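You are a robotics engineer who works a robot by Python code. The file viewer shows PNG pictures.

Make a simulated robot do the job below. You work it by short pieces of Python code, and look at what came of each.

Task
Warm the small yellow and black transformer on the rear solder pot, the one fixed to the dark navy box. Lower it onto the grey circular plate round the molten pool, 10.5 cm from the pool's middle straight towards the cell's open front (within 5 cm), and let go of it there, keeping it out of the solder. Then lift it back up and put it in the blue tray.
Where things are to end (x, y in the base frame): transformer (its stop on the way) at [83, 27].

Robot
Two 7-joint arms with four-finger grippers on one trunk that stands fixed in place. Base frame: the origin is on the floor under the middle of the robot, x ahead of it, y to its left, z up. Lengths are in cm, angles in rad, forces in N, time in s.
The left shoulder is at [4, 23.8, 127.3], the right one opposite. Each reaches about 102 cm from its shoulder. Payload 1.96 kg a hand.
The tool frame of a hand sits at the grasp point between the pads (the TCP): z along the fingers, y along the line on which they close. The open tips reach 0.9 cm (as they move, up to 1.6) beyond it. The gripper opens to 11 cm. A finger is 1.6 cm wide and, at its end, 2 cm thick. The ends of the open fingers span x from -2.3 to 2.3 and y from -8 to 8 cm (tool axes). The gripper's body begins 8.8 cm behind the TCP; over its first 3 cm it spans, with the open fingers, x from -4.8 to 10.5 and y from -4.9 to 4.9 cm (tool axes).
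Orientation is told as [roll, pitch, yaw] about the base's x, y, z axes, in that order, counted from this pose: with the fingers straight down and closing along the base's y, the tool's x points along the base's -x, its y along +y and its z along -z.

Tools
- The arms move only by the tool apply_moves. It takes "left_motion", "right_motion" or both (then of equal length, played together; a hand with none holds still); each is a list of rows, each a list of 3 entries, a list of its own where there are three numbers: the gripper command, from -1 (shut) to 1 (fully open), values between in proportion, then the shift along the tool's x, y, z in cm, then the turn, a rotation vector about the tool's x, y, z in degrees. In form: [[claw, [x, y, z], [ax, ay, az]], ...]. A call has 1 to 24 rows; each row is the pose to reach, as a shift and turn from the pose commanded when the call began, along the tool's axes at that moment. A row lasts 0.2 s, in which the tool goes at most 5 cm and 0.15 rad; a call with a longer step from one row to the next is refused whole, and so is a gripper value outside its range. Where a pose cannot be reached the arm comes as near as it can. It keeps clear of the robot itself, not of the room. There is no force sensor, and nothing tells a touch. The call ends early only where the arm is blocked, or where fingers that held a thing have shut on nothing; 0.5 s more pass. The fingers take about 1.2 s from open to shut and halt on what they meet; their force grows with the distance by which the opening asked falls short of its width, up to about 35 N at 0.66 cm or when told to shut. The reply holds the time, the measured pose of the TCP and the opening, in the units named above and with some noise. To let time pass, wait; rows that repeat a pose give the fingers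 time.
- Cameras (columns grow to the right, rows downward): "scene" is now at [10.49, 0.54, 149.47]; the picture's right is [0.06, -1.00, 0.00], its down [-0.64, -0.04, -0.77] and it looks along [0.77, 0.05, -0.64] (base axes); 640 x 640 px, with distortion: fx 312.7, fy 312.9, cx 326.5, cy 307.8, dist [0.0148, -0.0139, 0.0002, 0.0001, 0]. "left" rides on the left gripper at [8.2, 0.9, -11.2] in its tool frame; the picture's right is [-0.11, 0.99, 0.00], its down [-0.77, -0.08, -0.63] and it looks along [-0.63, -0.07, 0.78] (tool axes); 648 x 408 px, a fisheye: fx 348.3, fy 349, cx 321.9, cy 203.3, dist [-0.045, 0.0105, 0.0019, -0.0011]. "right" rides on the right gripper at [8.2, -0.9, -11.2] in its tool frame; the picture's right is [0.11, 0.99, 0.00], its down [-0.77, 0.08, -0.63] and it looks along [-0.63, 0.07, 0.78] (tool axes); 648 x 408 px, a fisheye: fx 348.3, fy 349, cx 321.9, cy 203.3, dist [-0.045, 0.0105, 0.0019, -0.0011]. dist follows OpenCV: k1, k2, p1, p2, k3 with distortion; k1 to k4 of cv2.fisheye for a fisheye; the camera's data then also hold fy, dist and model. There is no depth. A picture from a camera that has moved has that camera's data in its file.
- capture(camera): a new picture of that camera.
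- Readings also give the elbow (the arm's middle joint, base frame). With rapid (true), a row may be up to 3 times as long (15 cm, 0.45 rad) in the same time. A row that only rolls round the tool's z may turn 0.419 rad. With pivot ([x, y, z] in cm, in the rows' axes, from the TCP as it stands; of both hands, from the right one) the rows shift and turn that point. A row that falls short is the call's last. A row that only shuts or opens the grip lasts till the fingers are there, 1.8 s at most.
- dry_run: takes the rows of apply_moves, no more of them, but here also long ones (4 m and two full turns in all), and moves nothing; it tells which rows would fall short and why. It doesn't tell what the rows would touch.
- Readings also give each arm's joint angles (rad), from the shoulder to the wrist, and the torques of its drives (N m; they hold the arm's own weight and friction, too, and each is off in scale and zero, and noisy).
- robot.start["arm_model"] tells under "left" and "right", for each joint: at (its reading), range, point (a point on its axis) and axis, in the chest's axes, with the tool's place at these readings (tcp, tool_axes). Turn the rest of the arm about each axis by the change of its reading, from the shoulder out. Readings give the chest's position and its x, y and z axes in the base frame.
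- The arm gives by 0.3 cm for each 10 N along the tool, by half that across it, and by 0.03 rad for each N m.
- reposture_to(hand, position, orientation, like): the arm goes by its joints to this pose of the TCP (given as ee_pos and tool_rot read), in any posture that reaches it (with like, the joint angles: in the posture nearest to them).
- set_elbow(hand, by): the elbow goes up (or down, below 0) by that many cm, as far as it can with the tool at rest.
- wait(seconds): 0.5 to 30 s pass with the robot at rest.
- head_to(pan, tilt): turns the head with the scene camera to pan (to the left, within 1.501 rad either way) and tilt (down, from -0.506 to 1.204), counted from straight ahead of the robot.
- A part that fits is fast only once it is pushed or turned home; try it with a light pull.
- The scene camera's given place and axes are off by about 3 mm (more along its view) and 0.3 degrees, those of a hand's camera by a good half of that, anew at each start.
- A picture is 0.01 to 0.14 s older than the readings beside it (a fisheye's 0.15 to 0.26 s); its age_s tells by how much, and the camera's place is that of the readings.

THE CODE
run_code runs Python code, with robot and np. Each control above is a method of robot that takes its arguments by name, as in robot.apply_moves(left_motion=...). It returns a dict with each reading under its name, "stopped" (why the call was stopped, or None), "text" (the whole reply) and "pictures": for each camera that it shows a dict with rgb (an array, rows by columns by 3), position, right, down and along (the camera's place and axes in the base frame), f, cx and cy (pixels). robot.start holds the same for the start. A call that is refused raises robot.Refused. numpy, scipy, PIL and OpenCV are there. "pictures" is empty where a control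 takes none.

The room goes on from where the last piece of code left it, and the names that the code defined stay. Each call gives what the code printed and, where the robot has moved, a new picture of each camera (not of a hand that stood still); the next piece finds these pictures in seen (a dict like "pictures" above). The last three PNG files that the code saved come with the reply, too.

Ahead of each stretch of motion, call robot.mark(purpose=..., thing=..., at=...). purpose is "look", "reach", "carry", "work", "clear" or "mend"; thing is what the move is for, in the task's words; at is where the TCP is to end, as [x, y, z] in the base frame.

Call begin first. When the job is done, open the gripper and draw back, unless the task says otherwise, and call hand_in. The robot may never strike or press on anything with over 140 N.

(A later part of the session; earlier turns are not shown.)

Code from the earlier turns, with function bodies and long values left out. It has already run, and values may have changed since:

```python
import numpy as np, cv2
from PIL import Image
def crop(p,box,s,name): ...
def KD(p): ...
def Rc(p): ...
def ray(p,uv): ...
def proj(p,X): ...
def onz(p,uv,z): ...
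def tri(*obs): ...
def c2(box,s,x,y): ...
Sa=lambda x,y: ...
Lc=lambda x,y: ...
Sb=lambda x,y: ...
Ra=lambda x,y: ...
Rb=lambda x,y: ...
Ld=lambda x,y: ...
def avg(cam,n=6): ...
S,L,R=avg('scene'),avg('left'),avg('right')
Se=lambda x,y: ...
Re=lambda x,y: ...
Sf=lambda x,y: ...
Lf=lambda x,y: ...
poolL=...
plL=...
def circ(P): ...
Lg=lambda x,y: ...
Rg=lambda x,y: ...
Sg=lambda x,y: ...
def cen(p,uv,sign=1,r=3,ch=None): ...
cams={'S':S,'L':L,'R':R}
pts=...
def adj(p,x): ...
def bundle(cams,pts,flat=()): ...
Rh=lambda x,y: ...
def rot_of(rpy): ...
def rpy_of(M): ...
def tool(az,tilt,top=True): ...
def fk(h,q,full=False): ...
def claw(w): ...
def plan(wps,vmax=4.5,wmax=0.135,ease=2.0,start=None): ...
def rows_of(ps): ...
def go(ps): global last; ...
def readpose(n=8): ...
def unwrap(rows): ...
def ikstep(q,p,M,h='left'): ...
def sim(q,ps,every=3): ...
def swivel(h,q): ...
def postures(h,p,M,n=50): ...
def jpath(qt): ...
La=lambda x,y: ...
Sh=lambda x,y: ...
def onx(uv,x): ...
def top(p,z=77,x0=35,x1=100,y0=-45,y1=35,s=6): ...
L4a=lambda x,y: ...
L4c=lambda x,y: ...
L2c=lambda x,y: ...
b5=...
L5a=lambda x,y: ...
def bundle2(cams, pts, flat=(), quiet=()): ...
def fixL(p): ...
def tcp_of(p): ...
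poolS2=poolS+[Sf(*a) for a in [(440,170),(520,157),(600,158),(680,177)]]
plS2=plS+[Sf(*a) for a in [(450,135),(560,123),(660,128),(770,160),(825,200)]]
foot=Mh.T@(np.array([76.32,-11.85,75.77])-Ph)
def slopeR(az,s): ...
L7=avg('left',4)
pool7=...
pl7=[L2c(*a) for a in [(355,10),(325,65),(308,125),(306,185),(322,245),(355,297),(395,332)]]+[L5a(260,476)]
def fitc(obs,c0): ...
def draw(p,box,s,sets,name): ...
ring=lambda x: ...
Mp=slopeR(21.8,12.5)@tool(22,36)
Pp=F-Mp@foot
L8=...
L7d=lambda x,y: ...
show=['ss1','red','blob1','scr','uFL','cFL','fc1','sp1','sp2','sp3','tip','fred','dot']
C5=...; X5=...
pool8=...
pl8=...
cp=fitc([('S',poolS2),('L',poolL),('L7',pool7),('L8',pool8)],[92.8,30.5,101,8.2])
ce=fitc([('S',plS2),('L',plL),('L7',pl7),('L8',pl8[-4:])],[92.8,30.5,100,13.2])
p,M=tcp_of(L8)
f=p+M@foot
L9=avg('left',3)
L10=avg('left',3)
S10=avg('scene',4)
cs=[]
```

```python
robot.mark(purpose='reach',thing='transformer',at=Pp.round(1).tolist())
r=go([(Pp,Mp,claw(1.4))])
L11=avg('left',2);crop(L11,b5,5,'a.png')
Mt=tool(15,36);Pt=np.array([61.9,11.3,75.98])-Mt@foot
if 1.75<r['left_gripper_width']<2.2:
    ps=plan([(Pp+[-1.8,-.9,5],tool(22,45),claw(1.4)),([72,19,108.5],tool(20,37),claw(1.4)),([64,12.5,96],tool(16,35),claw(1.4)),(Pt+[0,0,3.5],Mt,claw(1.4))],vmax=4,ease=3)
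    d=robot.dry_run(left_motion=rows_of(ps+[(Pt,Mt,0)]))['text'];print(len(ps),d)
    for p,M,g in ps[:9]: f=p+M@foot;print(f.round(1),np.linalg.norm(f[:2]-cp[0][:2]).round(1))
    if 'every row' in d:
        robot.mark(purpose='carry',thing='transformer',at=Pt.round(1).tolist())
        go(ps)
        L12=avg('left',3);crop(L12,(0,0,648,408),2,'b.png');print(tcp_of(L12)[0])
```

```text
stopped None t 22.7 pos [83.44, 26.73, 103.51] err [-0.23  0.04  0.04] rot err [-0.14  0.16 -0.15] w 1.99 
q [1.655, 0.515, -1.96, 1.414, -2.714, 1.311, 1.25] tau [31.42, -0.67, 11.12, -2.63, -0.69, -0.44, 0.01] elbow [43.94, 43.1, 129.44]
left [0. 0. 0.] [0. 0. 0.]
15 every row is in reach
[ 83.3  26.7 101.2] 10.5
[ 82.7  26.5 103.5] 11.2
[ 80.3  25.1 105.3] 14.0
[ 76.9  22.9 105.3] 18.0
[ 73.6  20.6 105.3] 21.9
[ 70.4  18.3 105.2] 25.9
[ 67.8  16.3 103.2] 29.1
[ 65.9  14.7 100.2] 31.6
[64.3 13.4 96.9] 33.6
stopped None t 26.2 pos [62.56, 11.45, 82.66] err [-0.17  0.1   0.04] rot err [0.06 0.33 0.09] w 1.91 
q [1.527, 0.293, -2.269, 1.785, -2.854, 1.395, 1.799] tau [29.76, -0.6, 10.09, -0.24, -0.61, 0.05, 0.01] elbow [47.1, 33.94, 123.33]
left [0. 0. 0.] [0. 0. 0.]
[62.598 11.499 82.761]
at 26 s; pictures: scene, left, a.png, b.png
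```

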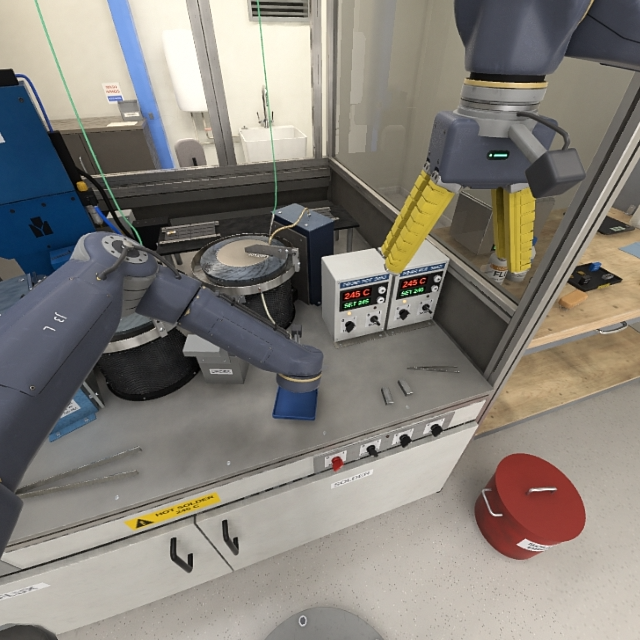

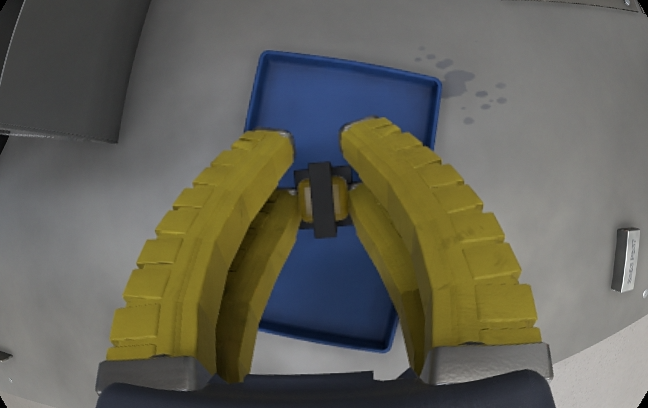

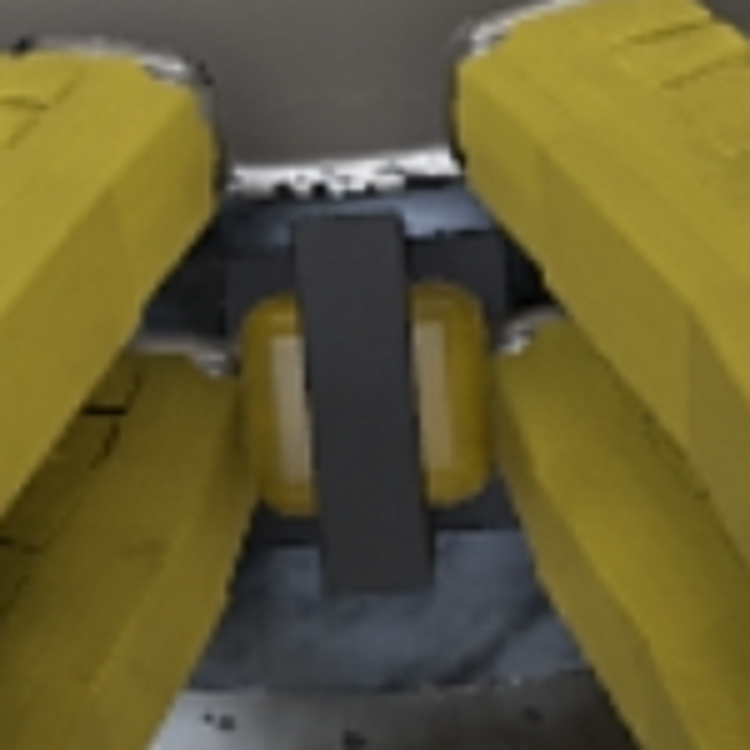

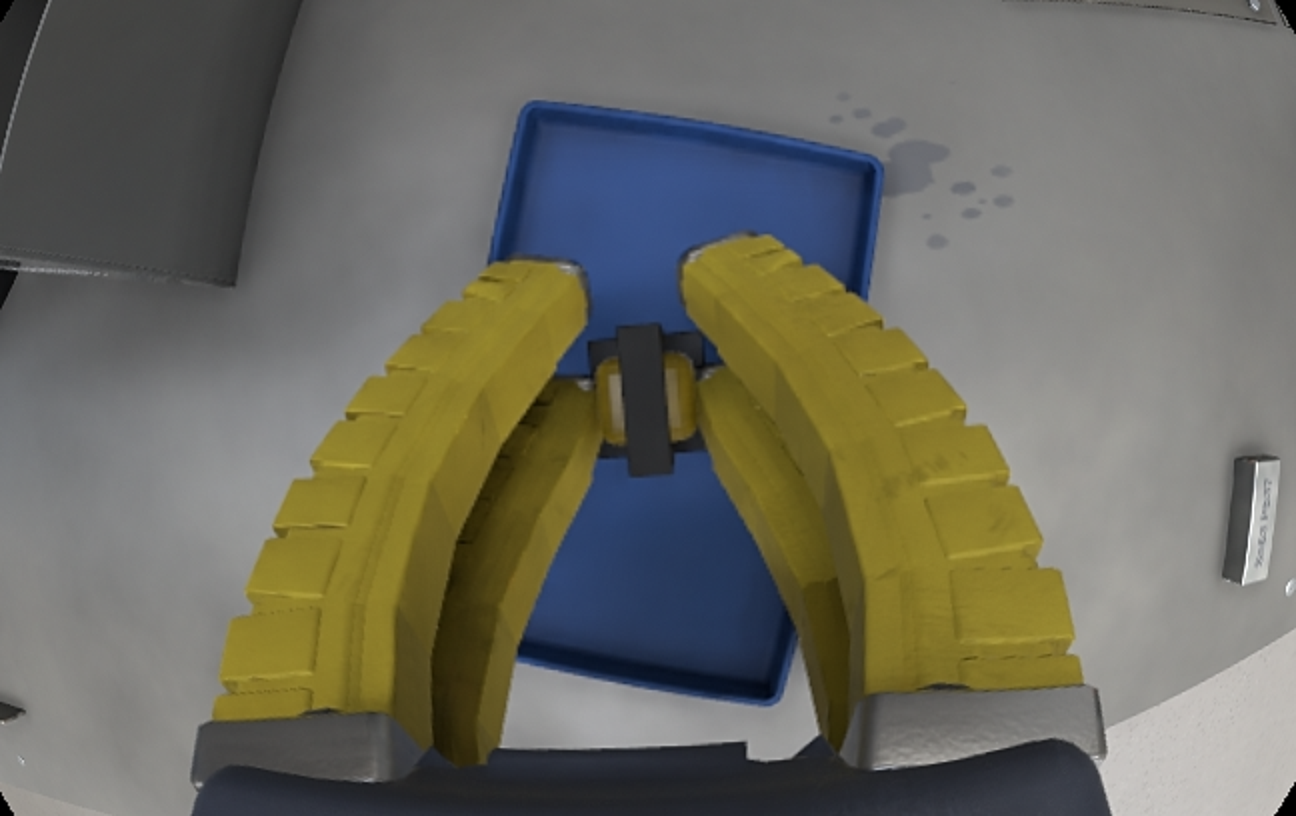

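```python
robot.mark(purpose='carry',thing='transformer',at=Pt.round(1).tolist())
r=go(plan([(Pt,Mt,claw(1.4))],vmax=1.5,ease=2))
if not r['stopped'] and abs(r['left_ee_pos'][2]-Pt[2])<.45:
    Pe=Pt+[-6,0,17]
    robot.mark(purpose='clear',thing='transformer',at=Pe.round(1).tolist())
    ps=[(Pt,Mt,claw(3.9))]+plan([(Pt+[-1,0,5],tool(15,35),claw(4.6)),(Pe,tool(15,28),1.0)],vmax=3.6,start=dict(p=Pt,M=Mt,g=claw(3.9)))
    d=robot.dry_run(left_motion=rows_of(ps))['text'];print(len(ps),d)
    if 'every row' in d:
        go(ps)
        L13=avg('left',3);S13=avg('scene',4);crop(L13,(0,0,648,408),2,'a.png')
        Image.fromarray(np.hstack([S['rgb'][220:480,250:490],S13['rgb'][220:480,250:490]])).resize((1440,780),Image.BICUBIC).save('b.png')
```

```text
stopped None t 27.4 pos [62.56, 11.26, 79.3] err [-0.17 -0.09  0.18] rot err [0.06 0.33 0.09] w 1.94 
q [1.503, 0.246, -2.34, 1.723, -2.85, 1.319, 1.885] tau [25.84, -0.76, 8.65, -0.18, -0.27, -0.2, -0.02] elbow [47.4, 32.13, 121.84]
8 every row is in reach
stopped None t 29.9 pos [56.59, 11.33, 96.09] err [-0.14 -0.02 -0.03] rot err [-0.06 -0.15  0.05] w 11.0 
q [1.826, 0.358, -2.231, 2.084, -2.532, 1.41, 1.766] tau [27.06, -0.81, 10.82, -1.43, -0.52, 0.0, -0.05] elbow [45.06, 36.82, 135.8]
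left [0. 0. 0.] [0. 0. 0.]
scene [0. 0. 0.] [0. 0. 0.]
at 30 s; pictures: scene, left, a.png, b.png
```

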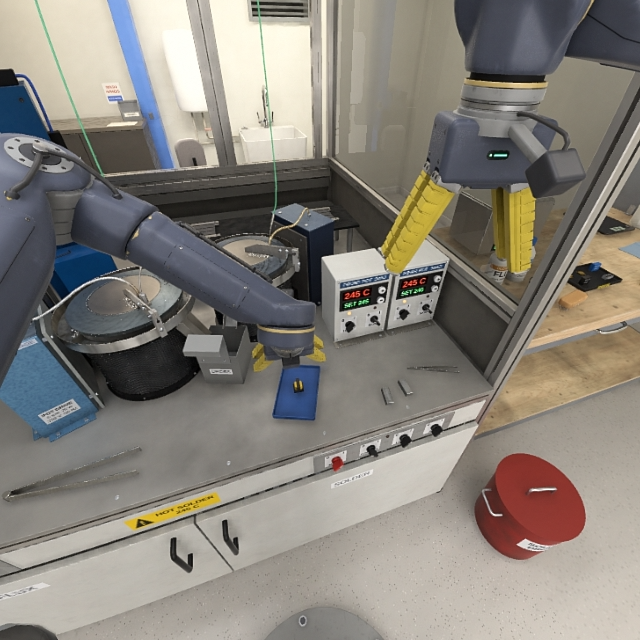

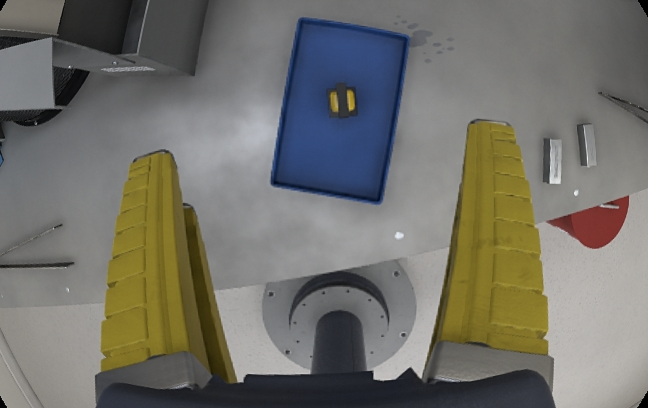

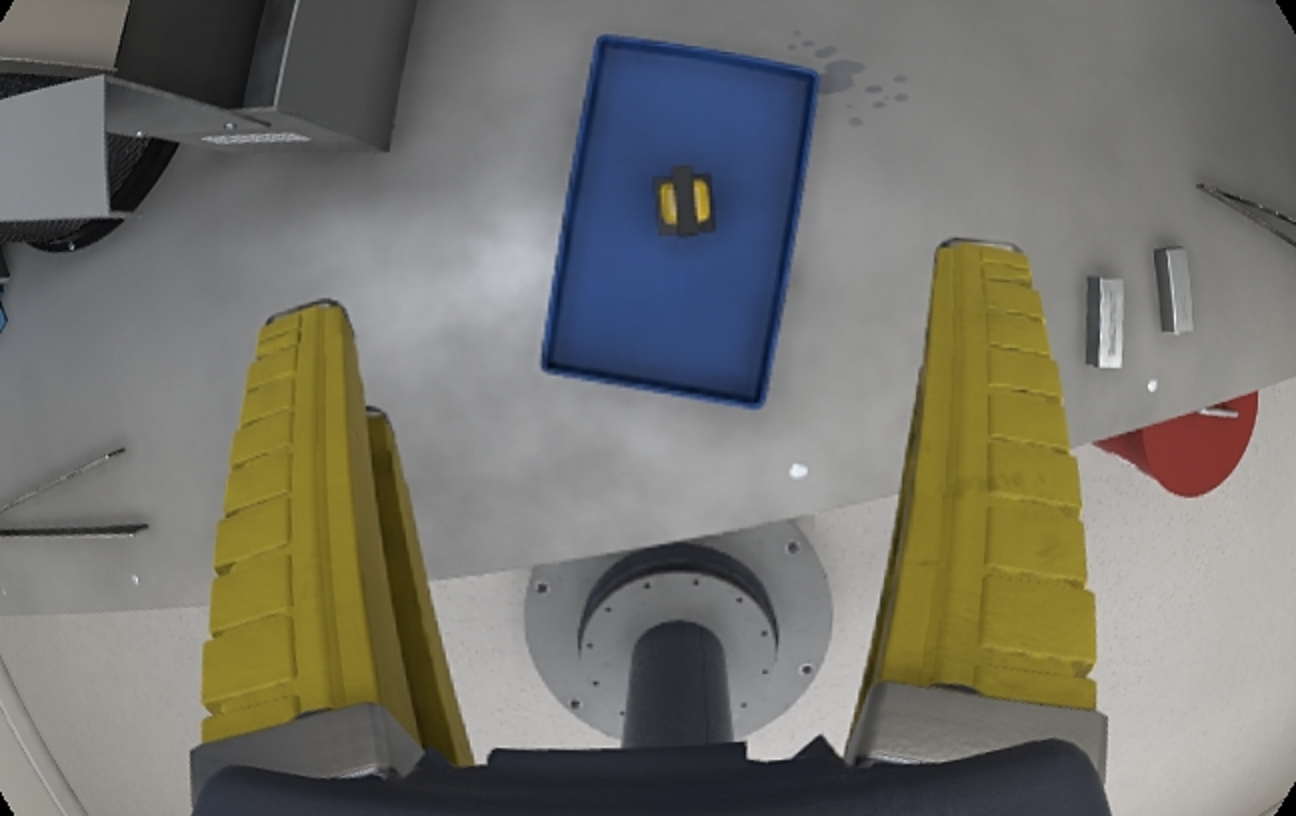

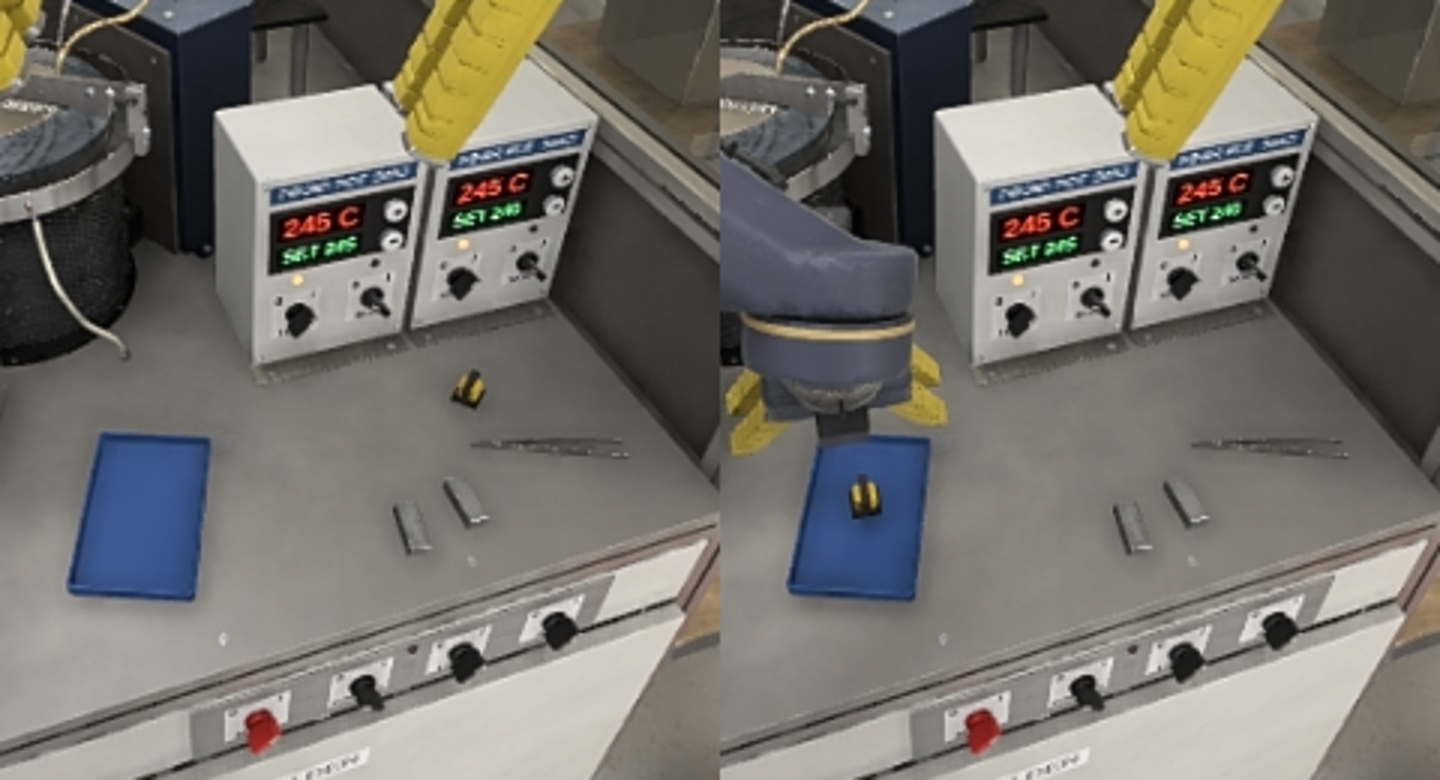

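Request:
hand_in()

```text
Handed in.
```

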